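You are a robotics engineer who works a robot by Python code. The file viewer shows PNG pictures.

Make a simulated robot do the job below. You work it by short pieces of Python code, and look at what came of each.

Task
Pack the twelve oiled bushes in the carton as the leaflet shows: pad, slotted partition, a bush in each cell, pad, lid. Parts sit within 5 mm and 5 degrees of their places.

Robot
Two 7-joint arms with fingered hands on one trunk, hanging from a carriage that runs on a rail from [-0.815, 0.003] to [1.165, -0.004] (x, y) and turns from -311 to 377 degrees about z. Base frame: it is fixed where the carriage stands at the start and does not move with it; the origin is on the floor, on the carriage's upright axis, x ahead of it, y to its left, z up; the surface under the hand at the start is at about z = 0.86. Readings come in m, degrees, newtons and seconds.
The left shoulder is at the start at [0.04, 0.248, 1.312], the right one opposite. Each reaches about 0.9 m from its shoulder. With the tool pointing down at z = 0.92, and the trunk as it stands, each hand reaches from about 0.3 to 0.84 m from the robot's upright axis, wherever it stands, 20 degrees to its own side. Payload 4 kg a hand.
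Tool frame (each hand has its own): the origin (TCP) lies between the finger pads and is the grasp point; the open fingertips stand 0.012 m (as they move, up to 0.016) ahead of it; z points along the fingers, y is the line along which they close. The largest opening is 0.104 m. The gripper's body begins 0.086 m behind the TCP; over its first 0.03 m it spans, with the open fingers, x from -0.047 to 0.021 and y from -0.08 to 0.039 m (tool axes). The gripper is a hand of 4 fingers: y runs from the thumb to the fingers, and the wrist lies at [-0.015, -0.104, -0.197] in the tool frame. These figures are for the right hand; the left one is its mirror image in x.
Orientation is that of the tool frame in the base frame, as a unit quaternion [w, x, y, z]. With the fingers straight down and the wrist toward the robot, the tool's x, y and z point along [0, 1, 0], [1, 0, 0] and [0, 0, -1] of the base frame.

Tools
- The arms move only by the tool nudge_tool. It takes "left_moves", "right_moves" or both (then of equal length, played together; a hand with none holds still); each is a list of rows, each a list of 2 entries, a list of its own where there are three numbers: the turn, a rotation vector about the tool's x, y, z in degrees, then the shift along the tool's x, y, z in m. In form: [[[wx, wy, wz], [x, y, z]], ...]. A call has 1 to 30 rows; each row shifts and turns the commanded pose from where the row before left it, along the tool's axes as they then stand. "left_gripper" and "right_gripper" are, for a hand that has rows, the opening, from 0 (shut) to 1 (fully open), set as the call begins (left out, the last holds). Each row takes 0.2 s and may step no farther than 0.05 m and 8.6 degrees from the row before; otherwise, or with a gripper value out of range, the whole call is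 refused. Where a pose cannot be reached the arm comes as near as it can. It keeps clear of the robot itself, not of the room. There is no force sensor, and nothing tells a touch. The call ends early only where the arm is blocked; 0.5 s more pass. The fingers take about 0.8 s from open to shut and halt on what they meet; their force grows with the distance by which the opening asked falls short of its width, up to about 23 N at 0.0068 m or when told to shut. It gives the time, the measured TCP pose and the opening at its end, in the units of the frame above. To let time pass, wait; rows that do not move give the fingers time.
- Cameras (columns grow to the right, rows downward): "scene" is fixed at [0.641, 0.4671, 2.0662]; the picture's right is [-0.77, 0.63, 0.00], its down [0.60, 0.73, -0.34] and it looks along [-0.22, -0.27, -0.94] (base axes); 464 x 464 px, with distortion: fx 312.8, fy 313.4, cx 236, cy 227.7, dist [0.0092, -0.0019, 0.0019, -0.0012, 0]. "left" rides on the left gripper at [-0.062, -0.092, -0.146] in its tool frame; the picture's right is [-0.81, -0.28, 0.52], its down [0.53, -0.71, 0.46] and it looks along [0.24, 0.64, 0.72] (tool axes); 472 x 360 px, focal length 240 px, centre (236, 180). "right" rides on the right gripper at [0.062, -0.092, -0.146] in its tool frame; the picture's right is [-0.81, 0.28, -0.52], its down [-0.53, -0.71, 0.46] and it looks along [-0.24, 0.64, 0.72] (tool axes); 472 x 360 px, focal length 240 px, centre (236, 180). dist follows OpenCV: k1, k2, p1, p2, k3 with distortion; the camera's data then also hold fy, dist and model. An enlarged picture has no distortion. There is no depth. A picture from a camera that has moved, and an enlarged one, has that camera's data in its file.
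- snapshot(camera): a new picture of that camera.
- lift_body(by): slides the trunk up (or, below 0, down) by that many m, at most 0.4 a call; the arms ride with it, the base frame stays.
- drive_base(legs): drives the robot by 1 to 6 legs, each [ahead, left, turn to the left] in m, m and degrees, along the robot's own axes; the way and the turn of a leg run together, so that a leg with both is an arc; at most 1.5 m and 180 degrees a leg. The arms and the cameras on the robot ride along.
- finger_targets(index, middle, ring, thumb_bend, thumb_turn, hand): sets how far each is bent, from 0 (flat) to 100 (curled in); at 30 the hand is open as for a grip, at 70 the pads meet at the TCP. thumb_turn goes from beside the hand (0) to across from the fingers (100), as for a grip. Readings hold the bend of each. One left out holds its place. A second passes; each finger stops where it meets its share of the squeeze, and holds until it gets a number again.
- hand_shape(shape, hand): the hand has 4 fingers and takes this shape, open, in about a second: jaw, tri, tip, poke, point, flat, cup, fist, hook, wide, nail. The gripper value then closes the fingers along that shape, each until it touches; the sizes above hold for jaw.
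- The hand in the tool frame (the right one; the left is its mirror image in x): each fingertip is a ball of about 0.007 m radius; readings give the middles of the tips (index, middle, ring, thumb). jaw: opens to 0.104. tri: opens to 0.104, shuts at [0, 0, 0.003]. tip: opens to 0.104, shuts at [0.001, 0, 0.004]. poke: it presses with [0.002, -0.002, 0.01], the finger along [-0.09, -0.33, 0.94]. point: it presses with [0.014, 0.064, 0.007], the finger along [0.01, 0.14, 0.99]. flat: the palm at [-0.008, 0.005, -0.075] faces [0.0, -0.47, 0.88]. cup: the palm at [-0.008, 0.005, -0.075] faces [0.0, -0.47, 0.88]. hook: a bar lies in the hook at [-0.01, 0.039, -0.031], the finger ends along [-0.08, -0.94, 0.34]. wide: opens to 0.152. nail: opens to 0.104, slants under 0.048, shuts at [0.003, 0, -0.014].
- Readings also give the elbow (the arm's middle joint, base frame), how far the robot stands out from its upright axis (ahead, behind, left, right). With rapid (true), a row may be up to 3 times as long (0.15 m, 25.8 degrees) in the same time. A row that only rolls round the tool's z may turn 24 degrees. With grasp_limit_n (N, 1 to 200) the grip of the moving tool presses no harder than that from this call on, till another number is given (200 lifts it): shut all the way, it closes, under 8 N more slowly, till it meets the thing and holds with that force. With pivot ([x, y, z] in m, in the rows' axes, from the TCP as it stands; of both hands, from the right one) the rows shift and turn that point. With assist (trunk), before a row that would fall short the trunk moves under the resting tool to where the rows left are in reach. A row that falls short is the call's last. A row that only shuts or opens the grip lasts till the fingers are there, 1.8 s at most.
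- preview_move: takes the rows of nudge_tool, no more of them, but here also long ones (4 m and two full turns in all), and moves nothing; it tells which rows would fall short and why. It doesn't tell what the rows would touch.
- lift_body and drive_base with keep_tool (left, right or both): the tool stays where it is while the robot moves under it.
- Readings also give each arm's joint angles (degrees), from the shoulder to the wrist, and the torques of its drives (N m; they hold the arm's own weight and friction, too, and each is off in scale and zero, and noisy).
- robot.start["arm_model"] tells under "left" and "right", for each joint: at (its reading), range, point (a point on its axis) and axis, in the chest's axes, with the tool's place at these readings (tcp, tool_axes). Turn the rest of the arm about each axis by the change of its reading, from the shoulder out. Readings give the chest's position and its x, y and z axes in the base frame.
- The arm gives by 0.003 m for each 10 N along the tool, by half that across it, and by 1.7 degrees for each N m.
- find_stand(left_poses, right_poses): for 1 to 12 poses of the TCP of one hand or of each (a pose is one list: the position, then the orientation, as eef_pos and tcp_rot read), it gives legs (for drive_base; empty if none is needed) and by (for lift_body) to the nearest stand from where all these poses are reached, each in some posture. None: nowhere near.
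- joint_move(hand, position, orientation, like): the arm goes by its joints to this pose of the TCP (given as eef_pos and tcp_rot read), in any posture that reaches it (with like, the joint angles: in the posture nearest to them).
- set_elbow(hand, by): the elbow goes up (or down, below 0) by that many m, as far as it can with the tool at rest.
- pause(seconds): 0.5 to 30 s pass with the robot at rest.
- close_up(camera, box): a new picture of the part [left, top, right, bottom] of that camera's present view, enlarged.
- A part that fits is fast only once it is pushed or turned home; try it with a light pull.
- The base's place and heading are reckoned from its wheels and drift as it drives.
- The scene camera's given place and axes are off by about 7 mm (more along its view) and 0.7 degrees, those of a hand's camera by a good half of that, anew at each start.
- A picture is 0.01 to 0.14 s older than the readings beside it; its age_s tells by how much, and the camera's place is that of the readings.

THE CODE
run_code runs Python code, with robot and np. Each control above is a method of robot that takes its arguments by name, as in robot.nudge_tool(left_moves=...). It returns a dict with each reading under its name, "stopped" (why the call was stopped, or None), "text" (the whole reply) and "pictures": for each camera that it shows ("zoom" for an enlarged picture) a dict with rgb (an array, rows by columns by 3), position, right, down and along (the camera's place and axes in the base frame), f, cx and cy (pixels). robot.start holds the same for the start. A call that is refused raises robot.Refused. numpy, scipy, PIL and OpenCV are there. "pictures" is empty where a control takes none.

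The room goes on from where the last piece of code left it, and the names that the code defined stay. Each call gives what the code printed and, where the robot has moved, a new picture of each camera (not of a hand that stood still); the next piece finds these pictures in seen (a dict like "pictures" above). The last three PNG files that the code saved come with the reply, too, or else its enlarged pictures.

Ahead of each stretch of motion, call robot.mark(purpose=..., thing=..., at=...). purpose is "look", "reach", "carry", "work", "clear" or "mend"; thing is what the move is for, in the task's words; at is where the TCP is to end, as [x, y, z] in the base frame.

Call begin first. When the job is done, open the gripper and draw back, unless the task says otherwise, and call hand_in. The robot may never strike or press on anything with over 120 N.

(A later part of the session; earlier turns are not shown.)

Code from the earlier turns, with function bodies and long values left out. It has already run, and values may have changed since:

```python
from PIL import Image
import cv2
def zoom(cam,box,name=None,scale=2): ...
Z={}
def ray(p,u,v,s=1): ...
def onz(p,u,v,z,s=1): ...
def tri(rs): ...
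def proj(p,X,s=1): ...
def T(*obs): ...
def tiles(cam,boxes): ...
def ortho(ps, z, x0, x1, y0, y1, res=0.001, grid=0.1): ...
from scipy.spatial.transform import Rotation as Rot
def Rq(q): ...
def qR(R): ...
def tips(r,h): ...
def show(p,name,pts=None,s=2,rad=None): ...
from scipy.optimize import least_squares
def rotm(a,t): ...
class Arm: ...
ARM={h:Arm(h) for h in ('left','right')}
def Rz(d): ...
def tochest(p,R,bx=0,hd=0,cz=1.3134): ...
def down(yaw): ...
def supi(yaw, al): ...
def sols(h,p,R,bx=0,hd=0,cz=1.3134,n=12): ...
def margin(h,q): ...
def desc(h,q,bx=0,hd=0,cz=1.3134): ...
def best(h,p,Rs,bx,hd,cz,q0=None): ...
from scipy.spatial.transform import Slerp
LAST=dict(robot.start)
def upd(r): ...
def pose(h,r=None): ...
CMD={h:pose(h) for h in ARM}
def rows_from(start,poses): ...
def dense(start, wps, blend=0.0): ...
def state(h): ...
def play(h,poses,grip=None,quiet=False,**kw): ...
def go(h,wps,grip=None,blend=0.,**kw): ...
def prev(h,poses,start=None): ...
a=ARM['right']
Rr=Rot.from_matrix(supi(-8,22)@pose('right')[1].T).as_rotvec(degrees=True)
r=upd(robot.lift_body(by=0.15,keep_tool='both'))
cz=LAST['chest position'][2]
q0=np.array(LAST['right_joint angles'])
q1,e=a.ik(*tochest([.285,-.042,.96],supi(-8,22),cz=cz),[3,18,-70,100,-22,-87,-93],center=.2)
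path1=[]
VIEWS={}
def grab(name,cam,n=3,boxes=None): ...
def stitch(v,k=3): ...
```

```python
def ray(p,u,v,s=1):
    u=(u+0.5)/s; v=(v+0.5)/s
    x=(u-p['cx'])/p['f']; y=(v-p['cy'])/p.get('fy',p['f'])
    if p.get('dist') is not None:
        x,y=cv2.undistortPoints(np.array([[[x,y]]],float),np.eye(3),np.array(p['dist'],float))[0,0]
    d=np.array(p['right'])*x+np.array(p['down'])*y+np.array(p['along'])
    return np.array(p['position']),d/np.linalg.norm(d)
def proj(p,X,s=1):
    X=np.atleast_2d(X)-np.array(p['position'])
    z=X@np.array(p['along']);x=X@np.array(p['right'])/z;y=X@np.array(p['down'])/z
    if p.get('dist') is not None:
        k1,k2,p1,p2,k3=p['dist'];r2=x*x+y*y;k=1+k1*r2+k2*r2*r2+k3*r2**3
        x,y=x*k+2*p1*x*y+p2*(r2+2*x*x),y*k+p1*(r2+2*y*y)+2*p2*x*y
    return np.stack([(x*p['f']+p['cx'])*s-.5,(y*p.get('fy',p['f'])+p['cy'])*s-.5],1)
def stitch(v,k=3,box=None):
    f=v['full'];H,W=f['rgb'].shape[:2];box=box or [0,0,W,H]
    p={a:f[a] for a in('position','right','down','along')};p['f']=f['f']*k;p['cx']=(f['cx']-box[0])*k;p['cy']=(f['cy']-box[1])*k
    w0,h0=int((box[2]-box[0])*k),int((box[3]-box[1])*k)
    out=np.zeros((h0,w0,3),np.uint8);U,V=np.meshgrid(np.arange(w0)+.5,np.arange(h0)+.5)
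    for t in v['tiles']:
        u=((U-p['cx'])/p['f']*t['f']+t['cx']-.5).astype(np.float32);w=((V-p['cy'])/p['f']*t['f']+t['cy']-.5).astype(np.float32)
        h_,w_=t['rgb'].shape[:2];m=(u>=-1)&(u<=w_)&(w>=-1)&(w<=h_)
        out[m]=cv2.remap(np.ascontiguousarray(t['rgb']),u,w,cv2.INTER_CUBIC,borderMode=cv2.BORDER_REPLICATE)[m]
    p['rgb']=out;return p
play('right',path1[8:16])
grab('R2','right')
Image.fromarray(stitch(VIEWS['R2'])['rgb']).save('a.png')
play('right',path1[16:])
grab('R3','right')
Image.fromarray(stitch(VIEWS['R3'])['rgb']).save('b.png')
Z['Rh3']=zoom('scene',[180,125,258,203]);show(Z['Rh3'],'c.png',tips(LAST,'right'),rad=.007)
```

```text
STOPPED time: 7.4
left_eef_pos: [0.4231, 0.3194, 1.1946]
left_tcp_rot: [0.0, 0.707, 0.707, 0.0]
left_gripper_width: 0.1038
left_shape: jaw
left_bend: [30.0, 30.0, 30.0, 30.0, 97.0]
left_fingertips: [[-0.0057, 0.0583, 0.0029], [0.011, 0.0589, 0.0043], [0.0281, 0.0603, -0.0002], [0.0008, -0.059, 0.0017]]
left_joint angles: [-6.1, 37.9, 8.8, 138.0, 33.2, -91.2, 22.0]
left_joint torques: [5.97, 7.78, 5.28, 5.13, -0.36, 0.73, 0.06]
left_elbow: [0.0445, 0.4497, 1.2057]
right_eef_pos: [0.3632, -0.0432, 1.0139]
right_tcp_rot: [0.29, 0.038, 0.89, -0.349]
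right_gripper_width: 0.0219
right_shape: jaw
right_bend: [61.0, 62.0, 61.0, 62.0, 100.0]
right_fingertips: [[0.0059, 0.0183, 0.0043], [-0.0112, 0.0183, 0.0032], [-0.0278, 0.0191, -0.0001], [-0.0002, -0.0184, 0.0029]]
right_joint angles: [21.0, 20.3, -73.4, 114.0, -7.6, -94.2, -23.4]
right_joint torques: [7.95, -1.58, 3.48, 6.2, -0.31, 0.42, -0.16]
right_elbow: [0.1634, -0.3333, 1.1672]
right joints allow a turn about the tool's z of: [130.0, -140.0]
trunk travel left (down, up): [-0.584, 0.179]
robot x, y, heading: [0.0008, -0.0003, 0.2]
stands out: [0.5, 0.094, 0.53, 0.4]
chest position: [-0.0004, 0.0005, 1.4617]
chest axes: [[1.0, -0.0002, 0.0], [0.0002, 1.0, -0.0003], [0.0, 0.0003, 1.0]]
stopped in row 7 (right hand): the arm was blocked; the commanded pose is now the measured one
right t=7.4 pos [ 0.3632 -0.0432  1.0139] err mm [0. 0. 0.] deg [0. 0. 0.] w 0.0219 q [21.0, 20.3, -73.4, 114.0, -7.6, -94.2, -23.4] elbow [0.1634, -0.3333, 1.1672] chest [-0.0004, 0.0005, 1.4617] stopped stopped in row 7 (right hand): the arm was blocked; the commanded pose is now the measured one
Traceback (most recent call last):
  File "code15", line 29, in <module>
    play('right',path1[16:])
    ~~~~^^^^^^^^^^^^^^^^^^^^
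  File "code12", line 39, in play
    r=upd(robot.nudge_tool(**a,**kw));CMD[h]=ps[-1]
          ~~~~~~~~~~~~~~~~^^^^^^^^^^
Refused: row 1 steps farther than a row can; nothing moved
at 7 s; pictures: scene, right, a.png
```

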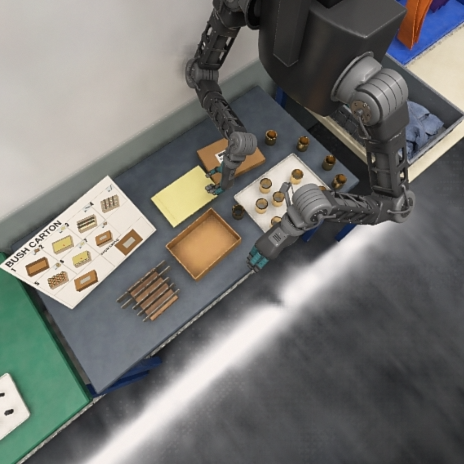

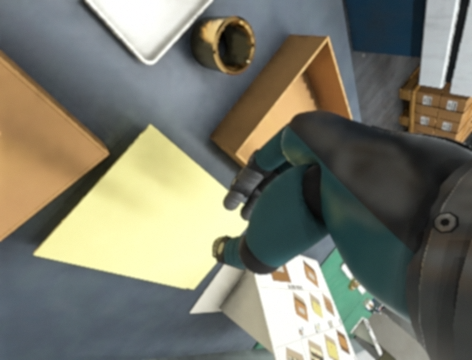

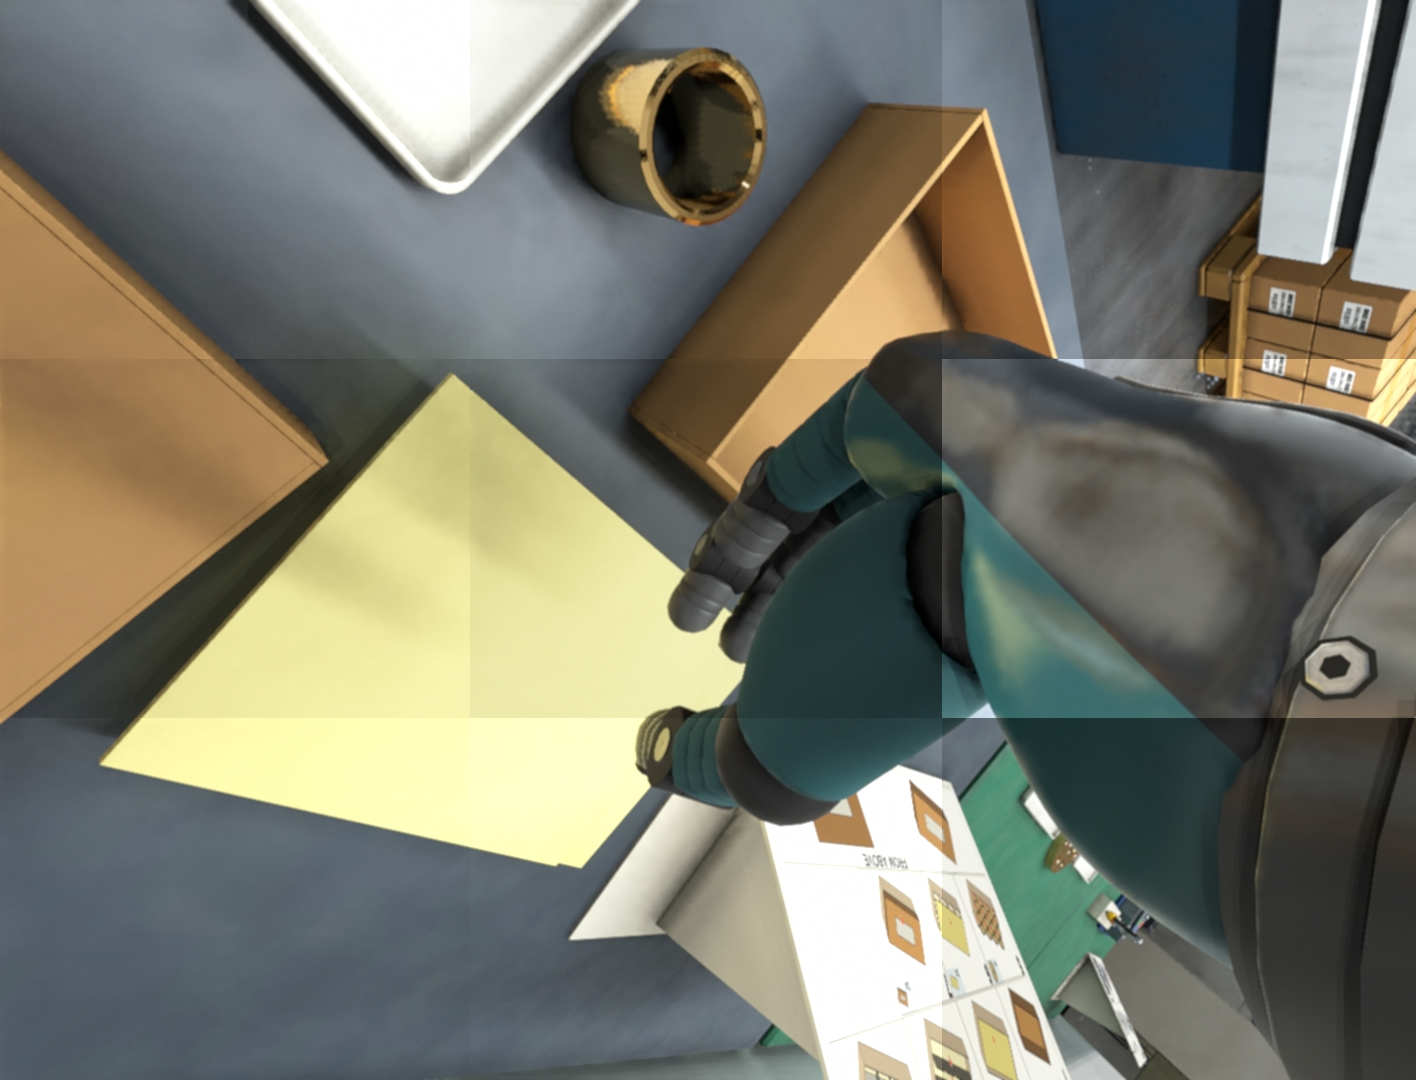

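```python
# wall: its green/white band line, seen in R1 and in the scene picture
sp=seen['scene']
pR1=stitch(VIEWS['R1'])
def linepl(p,a,b):
    o,d1=ray(p,*a);_,d2=ray(p,*b);n=np.cross(d1,d2);n/=np.linalg.norm(n);return n,n@o
im=Image.fromarray(sp['rgb']).resize((1392,1392),Image.LANCZOS);im.save('a.png')
Z['elb']=zoom('scene',[165,30,265,130],'b.png')
pt=onz(robot.start['pictures']['scene'],0,0,0.9)
n1,c1=linepl(pR1,(1066,870),(928,1078))
o=np.array(sp['position'])
for x in (0.3,0.6,0.9):
    X=np.array([x,-0.484,0.9]);d=X-o;t=(c1-n1@o)/(n1@d);print('band line',o+t*d)
for bx,hd in [(0,25),(0.05,30),(0.15,30),(.15,40)]:
  for nm,p,R in [('now',)+pose('right'),('pick',[.325,-.045,.9],supi(-8,22)),('place',[.42,.16,.95],supi(-5,22))]:
    for q in sols('right',p,R,bx,hd,1.46,n=10):
        if q[5]<0: print(bx,hd,nm,desc('right',q,bx,hd,1.46))
```

```text
band line [ 0.3275 -0.4073  0.994 ]
band line [ 0.6034 -0.4047  0.9972]
band line [ 0.8777 -0.4021  1.0004]
0 25 now [-22  11 -33 128 -34 -87 -41] m=16 elbow [ 0.07 -0.29  1.15]
0 25 now [  23   42  -77  128   -1 -102    4] m=13 elbow [ 0.32 -0.34  1.22]
0 25 pick [ -9  31 -61 110 -24 -84 -78] m=31 elbow [ 0.17 -0.35  1.17]
0 25 place [ 33  10 -81  85   5 -91 -74] m=24 elbow [ 0.32 -0.16  1.19]
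0.05 30 now [-31  13 -36 132 -41 -88 -33] m=12 elbow [ 0.11 -0.32  1.17]
0.05 30 now [  40   42 -102  132    7 -108   28] m=7 elbow [ 0.45 -0.28  1.26]
0.05 30 pick [-19  28 -58 112 -33 -85 -75] m=30 elbow [ 0.2  -0.35  1.17]
0.05 30 place [ 27  12 -79  92  -1 -97 -70] m=18 elbow [ 0.36 -0.15  1.17]
0.15 30 now [-38  15 -51 132 -54 -91 -21] m=12 elbow [ 0.18 -0.34  1.2 ]
0.15 30 now [  70    6 -136  132   40 -106   76] m=9 elbow [ 0.57 -0.06  1.33]
0.15 30 pick [-29  21 -62 108 -47 -86 -71] m=29 elbow [ 0.23 -0.34  1.18]
0.15 30 place [  1   1 -66  93 -29 -98 -82] m=17 elbow [ 0.31 -0.16  1.14]
0.15 40 now [-42  17 -48 134 -55 -94 -13] m=10 elbow [ 0.24 -0.35  1.21]
0.15 40 now [  71    6 -139  134   45 -105   89] m=8 elbow [0.58 0.02 1.33]
0.15 40 pick [-32  20 -59 108 -47 -89 -64] m=26 elbow [ 0.28 -0.33  1.19]
0.15 40 place [ -4   3 -58  97 -33 -99 -81] m=16 elbow [ 0.33 -0.16  1.13]
0.15 40 place [  45    9 -108   97   24 -103  -34] m=12 elbow [ 0.53 -0.04  1.22]
at 7 s; pictures: a.png, b.png
```

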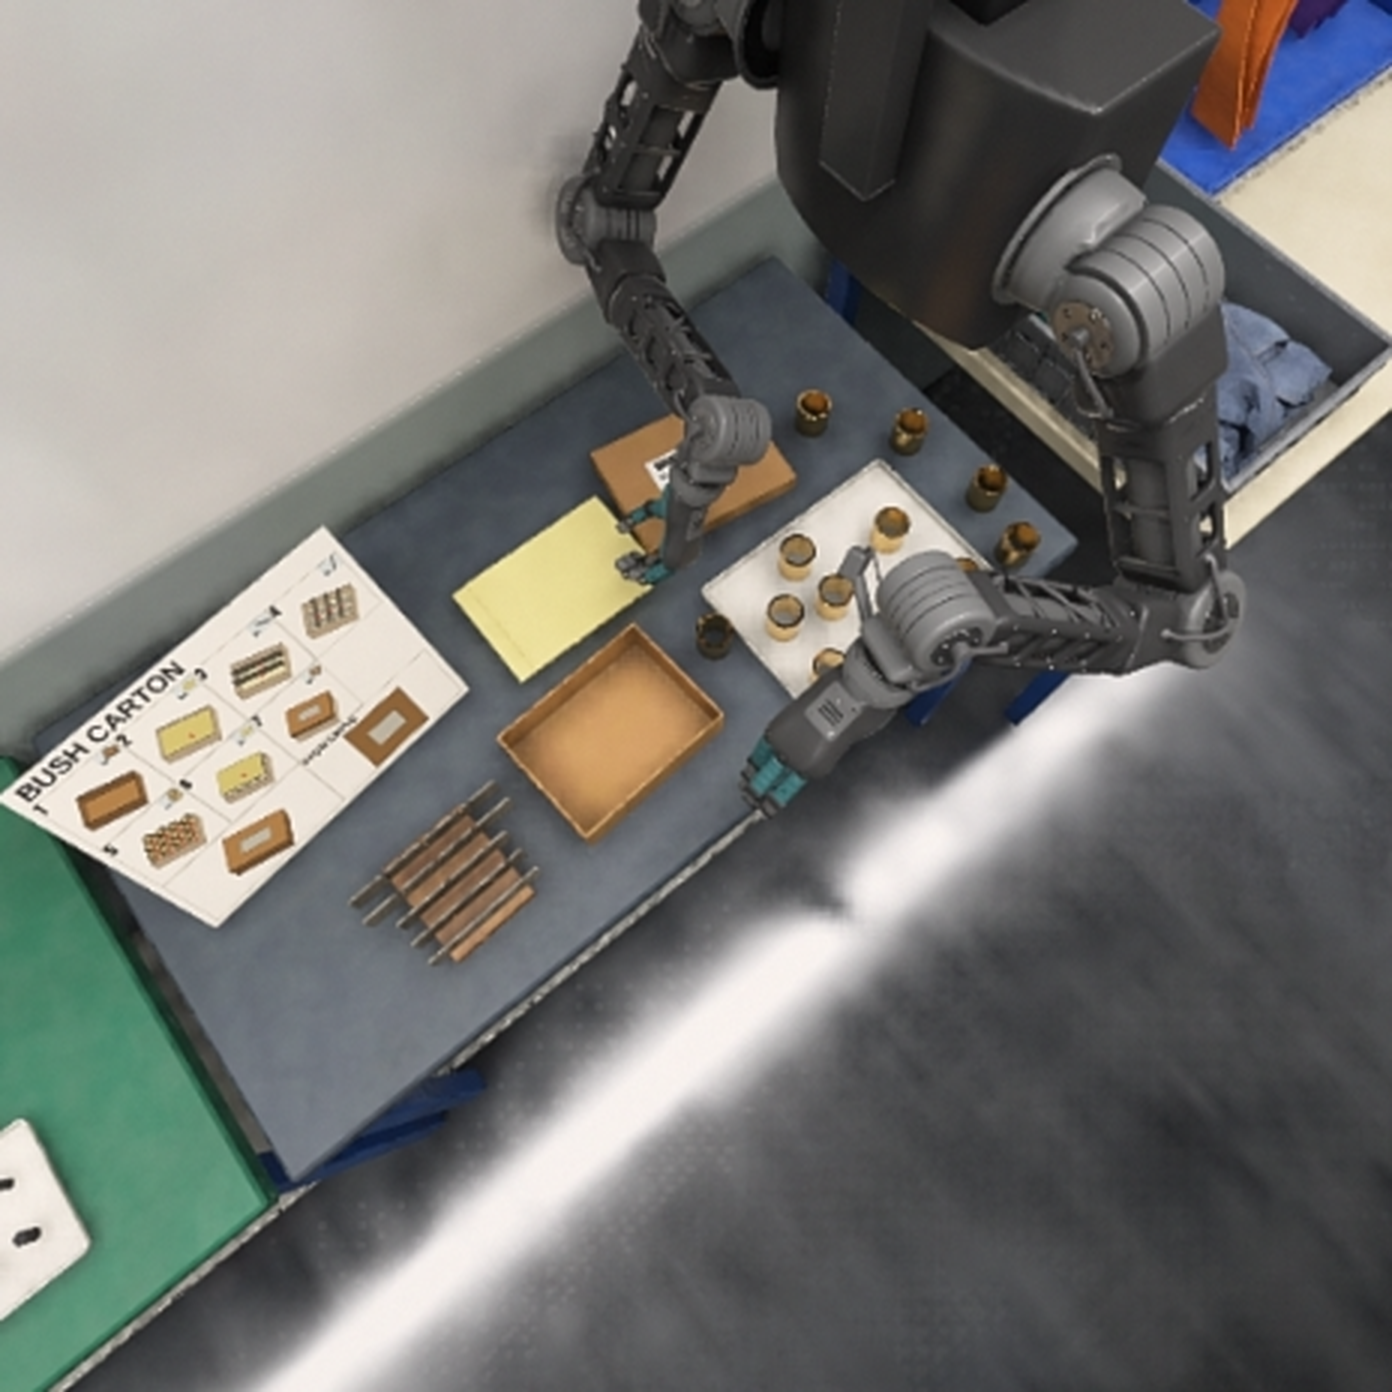

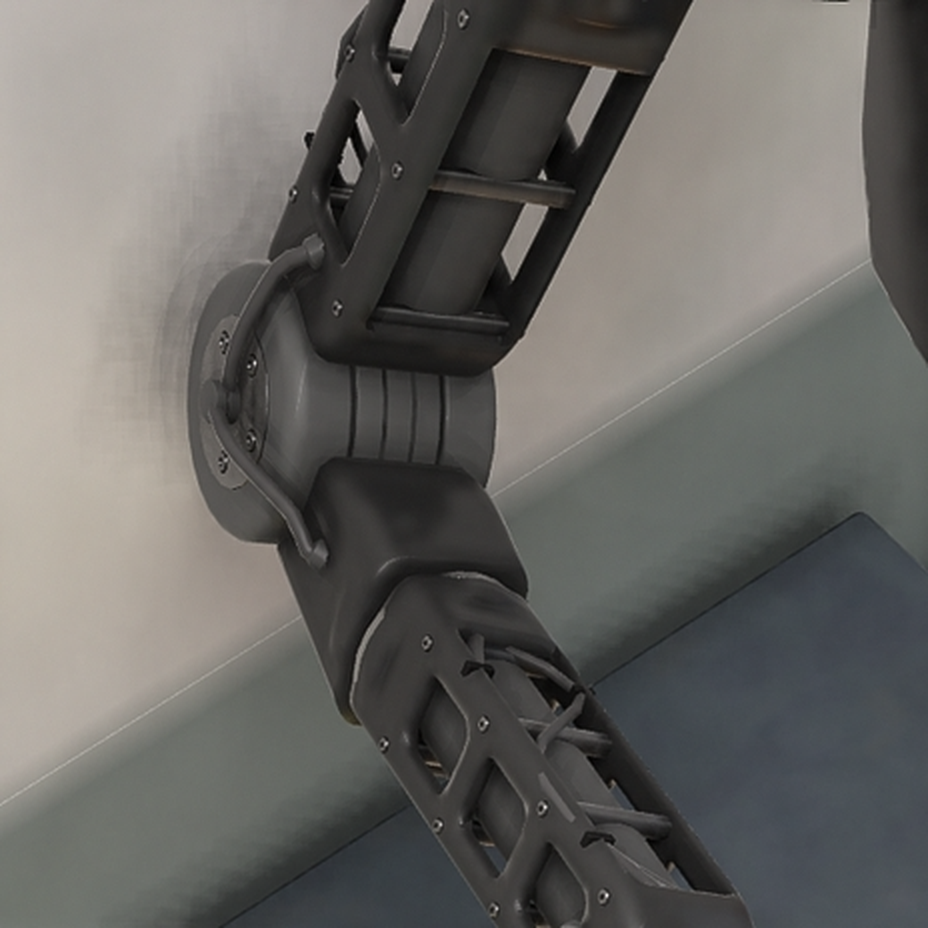

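```python
def sim(h,q,poses,stand=(0,0,1.4615),W=None,sub=2,center=0.):
    a=ARM[h];q=np.array(q,float);out=[];W=np.ones(7) if W is None else np.array(W)
    mid=a.lim.mean(1);half=(a.lim[:,1]-a.lim[:,0])/2
    for p,R in poses:
        pc_,Rc_=tochest(p,R,*stand)
        for it in range(6):
            pc,Rc,Ps,As=a.fk(q,True)
            e=np.r_[pc_-pc,0.3*Rot.from_matrix(Rc_@Rc.T).as_rotvec()]
            J=np.vstack([np.cross(As,pc-Ps).T,0.3*As.T]);w=W.copy()
            for k in range(2):
                Jp=(w[:,None]*J.T)@np.linalg.inv((J*w)@J.T+1e-5*np.eye(6))
                dq=Jp@e*(0.5 if it<2 else 1)
                if center and it<3: dq+=(np.eye(7)-Jp@J)@(-center*(q-mid)/half)
                bad=((q<=a.lim[:,0]+.5)&(dq<0))|((q>=a.lim[:,1]-.5)&(dq>0))
                if not bad.any():break
                w[bad]=1e-6
            q=np.clip(q+np.degrees(dq),a.lim[:,0],a.lim[:,1])
        out.append(q.copy())
    return np.array(out)
qa=[6.0,2.0,-33.6,118.7,-15.0,-91.2,30.1]
for c in (0,0.01,0.03):
    Q=sim('right',qa,path1,center=c)
    for i in (7,12,13,14,15,19,23): print(c,i,desc('right',Q[i],0,0,1.4615))
print('true 7',[15.1,19.3,-57.4,117.1,-8.6,-92.7,1.7])
for h,tq in (('right',qa),('left',[-6.2,37.8,8.8,137.9,33.2,-91.2,22.0])):
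    p,R=pose(h,robot.start)
    print(sim(h,ARM[h].q0,[(p-[0,0,z],R) for z in np.linspace(0,.148,10)],stand=(0,0,1.3134))[-1],tq)
print([ (i,np.round(np.linalg.norm(path1[i][0]-pose('right')[0]),4)) for i in range(10,16)])
```

```text
0 7 [ 11  16 -54 117 -11 -92  -3] m=23 elbow [ 0.12 -0.32  1.15]
0 12 [ 16  22 -67 116 -10 -93 -25] m=22 elbow [ 0.14 -0.34  1.17]
0 13 [ 17  23 -70 116  -9 -93 -29] m=22 elbow [ 0.14 -0.35  1.17]
0 14 [ 18  23 -73 115  -9 -93 -34] m=22 elbow [ 0.15 -0.35  1.17]
0 15 [ 19  24 -76 115  -9 -93 -38] m=22 elbow [ 0.15 -0.35  1.17]
0 19 [ 23  25 -87 114  -8 -94 -57] m=21 elbow [ 0.16 -0.36  1.18]
0 23 [ 27  24 -99 114  -7 -94 -75] m=21 elbow [ 0.18 -0.35  1.18]
0.01 7 [ 13  17 -55 117 -10 -92  -2] m=23 elbow [ 0.13 -0.32  1.16]
0.01 12 [ 18  22 -69 116  -8 -93 -23] m=22 elbow [ 0.15 -0.35  1.17]
0.01 13 [ 19  23 -72 116  -8 -93 -28] m=22 elbow [ 0.15 -0.35  1.17]
0.01 14 [ 20  24 -75 115  -8 -93 -32] m=22 elbow [ 0.15 -0.35  1.17]
0.01 15 [ 21  24 -77 115  -8 -93 -37] m=22 elbow [ 0.16 -0.35  1.18]
0.01 19 [ 25  25 -89 114  -7 -94 -55] m=21 elbow [ 0.17 -0.36  1.18]
0.01 23 [  28   24 -100  114   -6  -94  -74] m=21 elbow [ 0.18 -0.35  1.19]
0.03 7 [ 15  19 -57 117  -9 -93   1] m=22 elbow [ 0.14 -0.33  1.16]
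0.03 12 [ 21  23 -71 116  -7 -93 -21] m=22 elbow [ 0.16 -0.35  1.18]
0.03 13 [ 22  24 -74 116  -6 -93 -25] m=22 elbow [ 0.16 -0.35  1.18]
0.03 14 [ 23  24 -77 115  -6 -93 -30] m=22 elbow [ 0.16 -0.35  1.18]
0.03 15 [ 24  25 -80 115  -6 -94 -35] m=21 elbow [ 0.17 -0.36  1.18]
0.03 19 [ 27  25 -91 114  -5 -94 -54] m=21 elbow [ 0.18 -0.36  1.19]
0.03 23 [  29   24 -101  114   -5  -94  -73] m=21 elbow [ 0.19 -0.35  1.19]
true 7 [15.1, 19.3, -57.4, 117.1, -8.6, -92.7, 1.7]
[  5.988    2.0091 -33.3817 118.7483 -14.8461 -91.1728  29.93  ] [6.0, 2.0, -33.6, 118.7, -15.0, -91.2, 30.1]
[ -6.0225  37.8554   8.8029 138.0272  33.2271 -91.3812  22.0589] [-6.2, 37.8, 8.8, 137.9, 33.2, -91.2, 22.0]
[(10, np.float64(0.0305)), (11, np.float64(0.0253)), (12, np.float64(0.0217)), (13, np.float64(0.0204)), (14, np.float64(0.0217)), (15, np.float64(0.0255))]
at 7 s; pictures: none, as the robot has not moved
```

```python
def selfmotion(h,q,step=4,n=40):
    a=ARM[h];p,R=a.fk(q);out=[np.array(q,float)]
    for sg in (1,-1):
        qq=np.array(q,float);last=None
        for k in range(n):
            pc,Rc,Ps,As=a.fk(qq,True);J=np.vstack([np.cross(As,pc-Ps).T,0.3*As.T]);v=np.linalg.svd(J)[2][-1]
            v=v*(sg*np.sign(v[2]) if last is None else np.sign(v@last));last=v
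            qq,e=a.ik(p,R,qq+v*step,marg=0)
            if e>1e-3 or margin(h,qq)<1:break
            out=out+[qq] if sg>0 else [qq]+out
    return out
def stand_now():
    c=LAST['chest position'];ax=np.array(LAST['chest axes']);return (c[0],np.degrees(np.arctan2(ax[0][1],ax[0][0])),c[2])
def elbows(h,Q,stand): return np.array([Rz(stand[1])@ARM[h].fk(q,True)[2][3]+[stand[0],0,stand[2]] for q in Q])
def report(h,Q,stand):
    E=elbows(h,Q,stand);m=[margin(h,q) for q in Q];i=int(np.argmin(m))
    return 'min elbow y %.3f z %.3f, min margin %.0f at %d %s; end %s elbow %s'%(E[:,1].min(),E[:,2].min(),m[i],i,np.round(Q[i]).astype(int),np.round(Q[-1]).astype(int),np.round(E[-1],2))
PRE=(np.array([.285,-.042,.96]),supi(-8,22))
rest=dense(PRE,[([.322,-.048,.9],supi(-8,22)),([.322,-.048,1.0],supi(-8,5)),([.42,.16,1.0],supi(-5,10)),([.42,.16,.95],supi(-5,22)),([.38,.16,1.0],supi(-5,22))])
S=stand_now();print(S)
for q in selfmotion('right',q1,step=8):
    print(desc('right',q,*S),'|',report('right',sim('right',q,rest,S,center=.02),S))
print()
tail=dense(pose('right'),[PRE])
for q in selfmotion('right',LAST['right_joint angles'],step=10):
    print(desc('right',q,*S),'|',report('right',sim('right',q,tail+rest,S,center=.02),S))
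```

```text
10] elbow [ 0.09 -0.13  1.16]
[ -20   13  -55  114  -37  -78 -114] m=30 elbow [-0.05 -0.3   1.15] | min elbow y -0.315 z 1.136, min margin 4 at 11 [   9  -19  -59   67  -33  -75 -109]; end [   5  -17  -62   79  -32  -85 -112] elbow [ 0.08 -0.13  1.16]
[ -24   11  -51  114  -39  -75 -118] m=30 elbow [-0.07 -0.28  1.16] | min elbow y -0.303 z 1.138, min margin 3 at 11 [   7  -20  -56   67  -36  -74 -111]; end [   3  -18  -60   79  -34  -83 -114] elbow [ 0.07 -0.12  1.16]
[ -27    7  -48  114  -41  -72 -121] m=30 elbow [-0.09 -0.27  1.16] | min elbow y -0.290 z 1.141, min margin 2 at 11 [   5  -21  -54   67  -39  -73 -113]; end [   1  -19  -58   79  -37  -82 -116] elbow [ 0.06 -0.12  1.16]
[ -31    4  -45  114  -44  -69 -125] m=27 elbow [-0.11 -0.25  1.17] | min elbow y -0.276 z 1.145, min margin 0 at 11 [   3  -23  -51   67  -41  -71 -114]; end [  -2  -21  -56   79  -40  -81 -118] elbow [ 0.05 -0.11  1.17]
[ -35    0  -41  114  -46  -66 -129] m=23 elbow [-0.13 -0.23  1.18] | min elbow y -0.260 z 1.150, min margin 0 at 10 [  -1  -23  -52   71  -51  -70 -113]; end [  -1  -20  -57   79  -39  -81 -117] elbow [ 0.05 -0.11  1.17]
[ -38   -4  -39  114  -48  -62 -132] m=19 elbow [-0.14 -0.21  1.19] | min elbow y -0.243 z 1.155, min margin 1 at 11 [   4  -22  -53   67  -40  -72 -114]; end [   0  -20  -57   79  -39  -81 -117] elbow [ 0.05 -0.11  1.17]
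[ -41   -8  -36  114  -49  -59 -136] m=15 elbow [-0.15 -0.19  1.2 ] | min elbow y -0.225 z 1.162, min margin 0 at 10 [  -1  -23  -52   71  -52  -69 -114]; end [  -1  -20  -56   79  -40  -81 -117] elbow [ 0.05 -0.11  1.17]
[ -44  -12  -33  114  -51  -55 -140] m=11 elbow [-0.16 -0.16  1.22] | min elbow y -0.205 z 1.166, min margin 0 at 10 [  -1  -23  -52   71  -52  -69 -114]; end [  -1  -20  -56   79  -40  -81 -117] elbow [ 0.05 -0.11  1.17]
[ -47  -17  -31  114  -52  -51 -143] m=6 elbow [-0.17 -0.14  1.23] | min elbow y -0.184 z 1.165, min margin 0 at 9 [ -10  -23  -47   78  -61  -65 -117]; end [   0  -20  -57   79  -38  -82 -117] elbow [ 0.05 -0.11  1.17]
[ -50  -21  -29  114  -53  -47 -147] m=2 elbow [-0.17 -0.12  1.25] | min elbow y -0.164 z 1.166, min margin 0 at 10 [  -1  -23  -52   71  -52  -69 -114]; end [  -1  -20  -56   79  -40  -81 -117] elbow [ 0.05 -0.11  1.17]

[ 103  -15 -146  114   49  -60   54] m=1 elbow [ 0.35 -0.14  1.51] | min elbow y -0.207 z 1.299, min margin 0 at 8 [  82  -14 -147  114   38  -76  -11]; end [  62  -16 -116   79   36  -83  -62] elbow [ 0.3  -0.13  1.31]
[  99  -10 -143  114   46  -65   49] m=4 elbow [ 0.36 -0.17  1.49] | min elbow y -0.207 z 1.299, min margin 0 at 8 [  82  -14 -147  114   38  -76  -11]; end [  62  -16 -116   79   36  -83  -62] elbow [ 0.3  -0.13  1.31]
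[  95   -5 -139  114   44  -69   44] m=8 elbow [ 0.36 -0.2   1.47] | min elbow y -0.209 z 1.298, min margin 1 at 6 [  86  -14 -146  114   41  -73    4]; end [  62  -16 -116   79   36  -83  -62] elbow [ 0.3  -0.13  1.31]
[  91    0 -136  114   41  -73   40] m=11 elbow [ 0.36 -0.22  1.44] | min elbow y -0.217 z 1.298, min margin 1 at 10 [  73   -7 -146  107   32  -76  -25]; end [  62  -16 -116   79   36  -83  -62] elbow [ 0.3  -0.13  1.31]
[  86    4 -132  114   38  -77   35] m=15 elbow [ 0.36 -0.25  1.42] | min elbow y -0.240 z 1.300, min margin 1 at 11 [  70   -5 -146  102   29  -74  -28]; end [  62  -16 -117   79   37  -82  -61] elbow [ 0.3  -0.13  1.31]
[  81    8 -128  114   34  -80   30] m=19 elbow [ 0.36 -0.27  1.39] | min elbow y -0.262 z 1.295, min margin 2 at 11 [  69   -3 -145  102   27  -75  -30]; end [  61  -16 -116   79   35  -83  -62] elbow [ 0.3  -0.13  1.3 ]
[  76   12 -124  114   31  -83   25] m=23 elbow [ 0.35 -0.29  1.37] | min elbow y -0.281 z 1.286, min margin 5 at 20 [  60  -18 -120   71   28  -81  -60]; end [  59  -15 -113   79   32  -84  -64] elbow [ 0.3  -0.14  1.29]
[  71   15 -119  114   27  -86   21] m=28 elbow [ 0.34 -0.3   1.34] | min elbow y -0.297 z 1.276, min margin 6 at 20 [  57  -17 -117   71   25  -82  -63]; end [  56  -14 -111   79   29  -86  -66] elbow [ 0.29 -0.14  1.28]
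[  66   17 -114  114   24  -88   16] m=27 elbow [ 0.32 -0.32  1.32] | min elbow y -0.311 z 1.266, min margin 7 at 20 [  55  -16 -114   71   21  -83  -65]; end [  54  -13 -108   79   26  -87  -69] elbow [ 0.28 -0.15  1.27]
[  60   19 -110  114   20  -90   11] m=25 elbow [ 0.31 -0.33  1.3 ] | min elbow y -0.323 z 1.257, min margin 8 at 20 [  52  -15 -112   71   18  -84  -67]; end [  51  -12 -106   79   23  -88  -71] elbow [ 0.28 -0.15  1.26]
[  55   21 -104  114   16  -92    6] m=23 elbow [ 0.29 -0.34  1.28] | min elbow y -0.332 z 1.247, min margin 9 at 20 [  50  -14 -109   71   14  -85  -70]; end [  48  -11 -103   79   20  -89  -73] elbow [ 0.27 -0.16  1.25]
[ 49  22 -99 114  12 -93   1] m=22 elbow [ 0.27 -0.34  1.25] | min elbow y -0.338 z 1.238, min margin 10 at 20 [  47  -13 -106   71   11  -85  -72]; end [  46  -11 -101   79   17  -90  -76] elbow [ 0.26 -0.16  1.24]
[ 44  23 -94 114   8 -94  -4] m=21 elbow [ 0.25 -0.34  1.23] | min elbow y -0.342 z 1.228, min margin 10 at 21 [  43  -13 -100   67   12  -81  -79]; end [ 43 -10 -98  79  14 -90 -78] elbow [ 0.25 -0.16  1.23]
[ 38  23 -89 114   4 -95  -9] m=20 elbow [ 0.23 -0.35  1.22] | min elbow y -0.344 z 1.216, min margin 11 at 21 [ 40 -12 -97  67   9 -81 -81]; end [ 40 -10 -95  79  10 -91 -81] elbow [ 0.24 -0.16  1.22]
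[ 32  22 -84 114   0 -95 -13] m=20 elbow [ 0.21 -0.34  1.2 ] | min elbow y -0.344 z 1.201, min margin 11 at 21 [ 38 -12 -94  67   6 -81 -83]; end [ 37 -10 -93  79   7 -91 -83] elbow [ 0.23 -0.16  1.21]
[ 27  22 -78 114  -4 -95 -18] m=20 elbow [ 0.18 -0.34  1.18] | min elbow y -0.347 z 1.186, min margin 11 at 21 [ 35 -12 -91  67   3 -81 -85]; end [ 35 -10 -90  79   4 -91 -85] elbow [ 0.22 -0.16  1.2 ]
[ 21  20 -73 114  -8 -94 -23] m=21 elbow [ 0.16 -0.33  1.17] | min elbow y -0.352 z 1.173, min margin 11 at 21 [ 33 -12 -88  67  -1 -82 -87]; end [ 32 -10 -88  79   1 -92 -88] elbow [ 0.21 -0.16  1.2 ]
[ 16  19 -68 114 -12 -93 -28] m=22 elbow [ 0.14 -0.32  1.16] | min elbow y -0.355 z 1.162, min margin 11 at 21 [ 31 -12 -85  67  -4 -81 -90]; end [ 30 -10 -85  79  -2 -92 -90] elbow [ 0.2  -0.16  1.19]
[ 10  16 -64 114 -16 -92 -33] m=23 elbow [ 0.11 -0.31  1.15] | min elbow y -0.357 z 1.152, min margin 11 at 21 [ 28 -12 -83  67  -7 -81 -92]; end [ 27 -10 -83  79  -5 -91 -92] elbow [ 0.19 -0.16  1.18]
[  5  14 -59 114 -20 -91 -39] m=24 elbow [ 0.08 -0.3   1.14] | min elbow y -0.358 z 1.145, min margin 10 at 21 [ 26 -13 -80  67 -10 -81 -94]; end [ 25 -10 -81  79  -8 -91 -95] elbow [ 0.17 -0.16  1.18]
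[  0  10 -55 114 -24 -89 -44] m=26 elbow [ 0.06 -0.28  1.14] | min elbow y -0.356 z 1.140, min margin 10 at 21 [ 24 -13 -77  67 -13 -81 -96]; end [ 22 -11 -78  79 -11 -91 -97] elbow [ 0.16 -0.16  1.17]
[ -5   7 -50 114 -27 -86 -49] m=29 elbow [ 0.03 -0.26  1.14] | min elbow y -0.354 z 1.137, min margin 9 at 21 [ 22 -14 -75  67 -16 -80 -98]; end [ 20 -11 -76  79 -14 -90 -99] elbow [ 0.15 -0.15  1.17]
[ -9   3 -47 114 -31 -83 -54] m=26 elbow [ 0.01 -0.24  1.14] | min elbow y -0.351 z 1.137, min margin 9 at 21 [  19  -14  -72   67  -19  -79 -100]; end [  17  -12  -74   79  -17  -90 -101] elbow [ 0.14 -0.15  1.17]
[-14  -2 -43 114 -35 -80 -59] m=21 elbow [-0.02 -0.22  1.14] | min elbow y -0.347 z 1.139, min margin 8 at 21 [  17  -15  -69   67  -21  -79 -102]; end [  15  -13  -71   79  -20  -89 -104] elbow [ 0.13 -0.15  1.16]
[-18  -7 -40 114 -38 -77 -63] m=16 elbow [-0.04 -0.19  1.15] | min elbow y -0.341 z 1.138, min margin 7 at 21 [  15  -16  -67   67  -24  -78 -104]; end [  12  -14  -69   79  -23  -88 -106] elbow [ 0.12 -0.14  1.16]
[-22 -12 -36 114 -41 -73 -68] m=11 elbow [-0.06 -0.16  1.16] | min elbow y -0.334 z 1.136, min margin 6 at 21 [  13  -17  -64   67  -27  -77 -106]; end [  10  -15  -67   79  -26  -87 -108] elbow [ 0.1  -0.14  1.16]
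[-26 -17 -34 114 -44 -69 -73] m=6 elbow [-0.07 -0.14  1.18] | min elbow y -0.326 z 1.136, min margin 5 at 21 [  11  -18  -62   67  -30  -76 -107]; end [   8  -16  -65   79  -29  -86 -110] elbow [ 0.09 -0.13  1.16]
at 7 s; pictures: none, as the robot has not moved
```

```python
VIEWS['S0']=dict(cam='scene',full=robot.start['pictures']['scene'],tiles=[Z['carton'],Z['pad'],Z['lid'],Z['rack']])
CAL={'scene':np.zeros(6),'left':np.zeros(6),'right':np.zeros(6)}
def fix(p,cam,c=None,extra=None):
    c=CAL[cam] if c is None else c
    if extra is not None:c=c+extra
    R=np.stack([p['right'],p['down'],p['along']],1);U,_,Vt=np.linalg.svd(R);R=U@Vt
    R2=R@Rot.from_rotvec(c[3:]).as_matrix();q=dict(p)
    q['position']=np.array(p['position'])+R@c[:3];q['right'],q['down'],q['along']=R2.T
    return q
def rect(x,y,yaw,L,W,z):
    # corners: A(+,-) B(-,-) C(-,+) D(+,+)
    return np.array([[L/2,-W/2,0],[-L/2,-W/2,0],[-L/2,W/2,0],[L/2,W/2,0]])@Rz(yaw).T+[x,y,z]
M=dict(z0=.86,cx=.511,cy=.11,cyaw=3.7,cL=.232,cW=.173,cH=.062,ct=.003,px=.426,py=-.102,pyaw=0,pL=.22,pW=.163,pz=.901,pt=.004,qx=.449,qy=-.102,qyaw=0,lx=.173,ly=-.138,lyaw=-9.3,lL=.239,lW=.182,lH=.03)
def pts(m):
    P={}
    for n,r in dict(c=rect(m['cx'],m['cy'],m['cyaw'],m['cL'],m['cW'],m['z0']+m['cH']),cb=rect(m['cx'],m['cy'],m['cyaw'],m['cL'],m['cW'],m['z0']),
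      ci=rect(m['cx'],m['cy'],m['cyaw'],m['cL']-2*m['ct'],m['cW']-2*m['ct'],m['z0']+m['cH']),cf=rect(m['cx'],m['cy'],m['cyaw'],m['cL']-2*m['ct'],m['cW']-2*m['ct'],m['z0']+m['ct']),
      p=rect(m['px'],m['py'],m['pyaw'],m['pL'],m['pW'],m['pz']),pb=rect(m['px'],m['py'],m['pyaw'],m['pL'],m['pW'],m['pz']-m['pt']),
      q=rect(m['qx'],m['qy'],m['qyaw'],m['pL'],m['pW'],m['pz']-m['pt']),qb=rect(m['qx'],m['qy'],m['qyaw'],m['pL'],m['pW'],m['pz']-2*m['pt']),
      l=rect(m['lx'],m['ly'],m['lyaw'],m['lL'],m['lW'],m['z0']+m['lH']),lb=rect(m['lx'],m['ly'],m['lyaw'],m['lL'],m['lW'],m['z0'])).items():
        for k,X in zip('ABCD',r):P[n+k]=X
    return P
PIC={k:(Z[k],c,2,g) for k,c,g in [('carton','scene','S'),('pad','scene','S'),('lid','scene','S'),('rack','scene','S'),('Lcart','left','L'),('Lrack','left','L'),('Rcart','right','R'),('Rpad','right','R'),('Rrack','right','R')]}
PIC['R1']=(stitch(VIEWS['R1']),'right',1,'R1');PIC['R2']=(stitch(VIEWS['R2']),'right',1,'R2')
OBS=[('carton','cA',38,474),('carton','cB',543,52),('carton','cC',875,387),('carton','cD',366,843),('carton','cbD',386,873),('carton','cbC',872,440),('carton','cfA',89,514),('carton','cfB',553,124),
('Lcart','cD',359,259),('Lcart','cA',675,40),('Lcart','cC',738,661),('Lcart','cbC',734,695),('Lcart','cfA',675,124),('Lcart','qD',914,96),
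('Rcart','cD',238,21),('Rcart','cA',574,218),('Rcart','cB',311,673),('Rcart','cbB',303,686),('Rcart','qD',584,395),('Rpad','qD',507,66),
('pad','pD',389,793),('pad','pC',893,428),('pad','pB',619,119),('pad','pA',121,461),('pad','qD',334,836),('pad','qA',66,502),
('lid','lD',294,746),('lid','lC',822,478),('lid','lB',589,147),('lid','lbD',299,778),('lid','lbC',817,521),
('R1','cB',453,407),('R1','cbB',377,406),('R1','cA',810,407),('R1','cD',812,91),('R1','pC',149,513),('R1','pB',177,1019),('R1','qD',690,496),('R1','lD',117,669),('R1','lbD',100,651),('R1','cfD',729,124),
('R2','cC',987,109),('R2','cbC',868,103),('R2','cB',707,462),('R2','cbB',630,412),('R2','pC',454,374),('R2','pB',103,766),('R2','pA',557,866),('R2','qA',582,868),('R2','lD',329,462)]
FREE={'s%d'%i:X for i,X in enumerate([[.8867,.0827,.912],[.8845,.1126,.912],[.854,.14,.912],[.852,.17,.912],[.85,.2,.912],[.67,.07,.912],[.668,.0995,.912],[.694,.131,.912],[.692,.16,.912],[.69,.19,.912]])}
for i,(s,l,r) in enumerate([((73,592),(372,99),(808,253)),((131,664),(303,154),(736,201)),((263,672),(273,239),(629,183)),((322,745),(205,293),(550,127)),((381,821),(137,345),(467,68)),((622,124),(784,380),(561,615)),((680,190),(691,449),(457,558)),((671,317),(541,463),(409,432)),((730,386),(453,522),(305,370)),((790,457),(371,586),(199,301))]):
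    OBS+=[('rack','s%d'%i)+s,('Lrack','s%d'%i)+l,('Rrack','s%d'%i)+r]
mk=[k for k in M if k not in('ct','pt')];groups=['L','R','R1','R2']
def unpack(x):
    m=dict(M);m.update(zip(mk,x));i=len(mk)
    cal={c:x[i+6*j:i+6*j+6] for j,c in enumerate(CAL)};i+=18
    ex={g:x[i+6*j:i+6*j+6] for j,g in enumerate(groups)};i+=6*len(groups)
    P=pts(m);P.update({k:np.r_[x[i+2*j:i+2*j+2],x[-1]] for j,k in enumerate(FREE)})
    return m,cal,ex,P
def res(x):
    m,cal,ex,P=unpack(x);ps={k:fix(p,c,cal[c],ex.get(g)) for k,(p,c,s,g) in PIC.items()}
    r=[(proj(ps[k],P[n],PIC[k][2])[0]-[u,v])/1.5 for k,n,u,v in OBS]
    r+=[cal['scene']/[.005,.005,.01,.008,.008,.008]]+[cal[c]/[.003,.003,.004,.005,.005,.005] for c in('left','right')]+[e/[.0003,.0003,.0003,.001,.001,.001] for e in ex.values()]
    return np.concatenate(r)
x0=np.r_[[M[k] for k in mk],np.zeros(18+6*len(groups)),np.concatenate([v[:2] for v in FREE.values()]),.912]
sol=least_squares(res,x0,loss='soft_l1',x_scale='jac');m,cal,ex,P=unpack(sol.x)
sd=np.sqrt(np.diag(np.linalg.inv(sol.jac.T@sol.jac)))
print({k:(round(float(m[k]),4),round(float(s),4)) for k,s in zip(mk,sd)});print(cal);print(ex)
rr=res(sol.x)[:2*len(OBS)].reshape(-1,2)*1.5
print(np.sqrt((rr**2).mean()),[(o[:2],np.round(e,1)) for o,e in zip(OBS,rr) if np.abs(e).max()>2.5])
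print({k:P[k] for k in FREE})
M.update(m);CAL.update(cal);FREE={k:P[k] for k in FREE}
```

```text
{'z0': (0.8583, 0.0051), 'cx': (0.517, 0.0036), 'cy': (0.1044, 0.0013), 'cyaw': (3.9419, 0.2042), 'cL': (0.2323, 0.0016), 'cW': (0.174, 0.0012), 'cH': (0.0603, 0.0009), 'px': (0.4338, 0.0033), 'py': (-0.1107, 0.0008), 'pyaw': (0.0235, 0.2169), 'pL': (0.2214, 0.0016), 'pW': (0.1641, 0.0012), 'pz': (0.8914, 0.005), 'qx': (0.4579, 0.0035), 'qy': (-0.1112, 0.001), 'qyaw': (0.0882, 0.3235), 'lx': (0.1811, 0.0028), 'ly': (-0.1464, 0.0015), 'lyaw': (-9.4164, 0.3108), 'lL': (0.239, 0.0018), 'lW': (0.1835, 0.0017), 'lH': (0.0288, 0.0011)}
{'scene': array([-0.007 , -0.0001,  0.0049, -0.0018, -0.0026, -0.0028]), 'left': array([-0.0004, -0.0007, -0.01  , -0.0015, -0.0017, -0.0031]), 'right': array([ 0.0019,  0.0016,  0.0039,  0.001 , -0.0027, -0.0073])}
{'L': array([-0.    , -0.    , -0.    , -0.0001, -0.0001, -0.0001]), 'R': array([ 0.    , -0.0001,  0.    ,  0.0006,  0.0004,  0.    ]), 'R1': array([-0.0002,  0.0002, -0.    , -0.0006, -0.0018, -0.0005]), 'R2': array([ 0.0002, -0.0001, -0.    ,  0.    ,  0.0005,  0.0003])}
1.3720781541429001 [(('carton', 'cfA'), array([-5.6,  6.3])), (('Rcart', 'cB'), array([ 2.2, -4.5])), (('Rcart', 'cbB'), array([-4.1,  0.9])), (('pad', 'qD'), array([-0.1,  2.7])), (('lid', 'lbD'), array([-1. ,  2.6])), (('R1', 'cB'), array([ 1.4, -3.1])), (('R1', 'lbD'), array([-3.2, -0.2])), (('R2', 'cbC'), array([3.6, 0.1])), (('Rrack', 's7'), array([-1.6,  3. ])), (('Lrack', 's9'), array([-0., -3.]))]
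{'s0': array([0.8936, 0.0798, 0.9084]), 's1': array([0.8914, 0.11  , 0.9084]), 's2': array([0.861 , 0.1382, 0.9084]), 's3': array([0.8588, 0.1681, 0.9084]), 's4': array([0.8571, 0.1984, 0.9084]), 's5': array([0.6764, 0.065 , 0.9084]), 's6': array([0.6735, 0.0953, 0.9084]), 's7': array([0.7005, 0.127 , 0.9084]), 's8': array([0.6988, 0.1572, 0.9084]), 's9': array([0.6967, 0.1874, 0.9084])}
at 7 s; pictures: none, as the robot has not moved
```

```python
Z['Rh2']=zoom('scene',[195,150,250,205]);show(fix(Z['Rh2'],'scene'),'a.png',tips(LAST,'right'),rad=.007)
Z['Rf2']=zoom('right',[195,125,315,285]);show(fix(Z['Rf2'],'right'),'b.png',tips(LAST,'right'),rad=.007,s=3)
show(fix(Z['Rh'],'scene'),'c.png',tips(robot.start,'right'),rad=.007)
POSE2=pose('right');TIPS2=tips(LAST,'right')
```

```text
at 7 s; pictures: a.png, b.png, c.png
```

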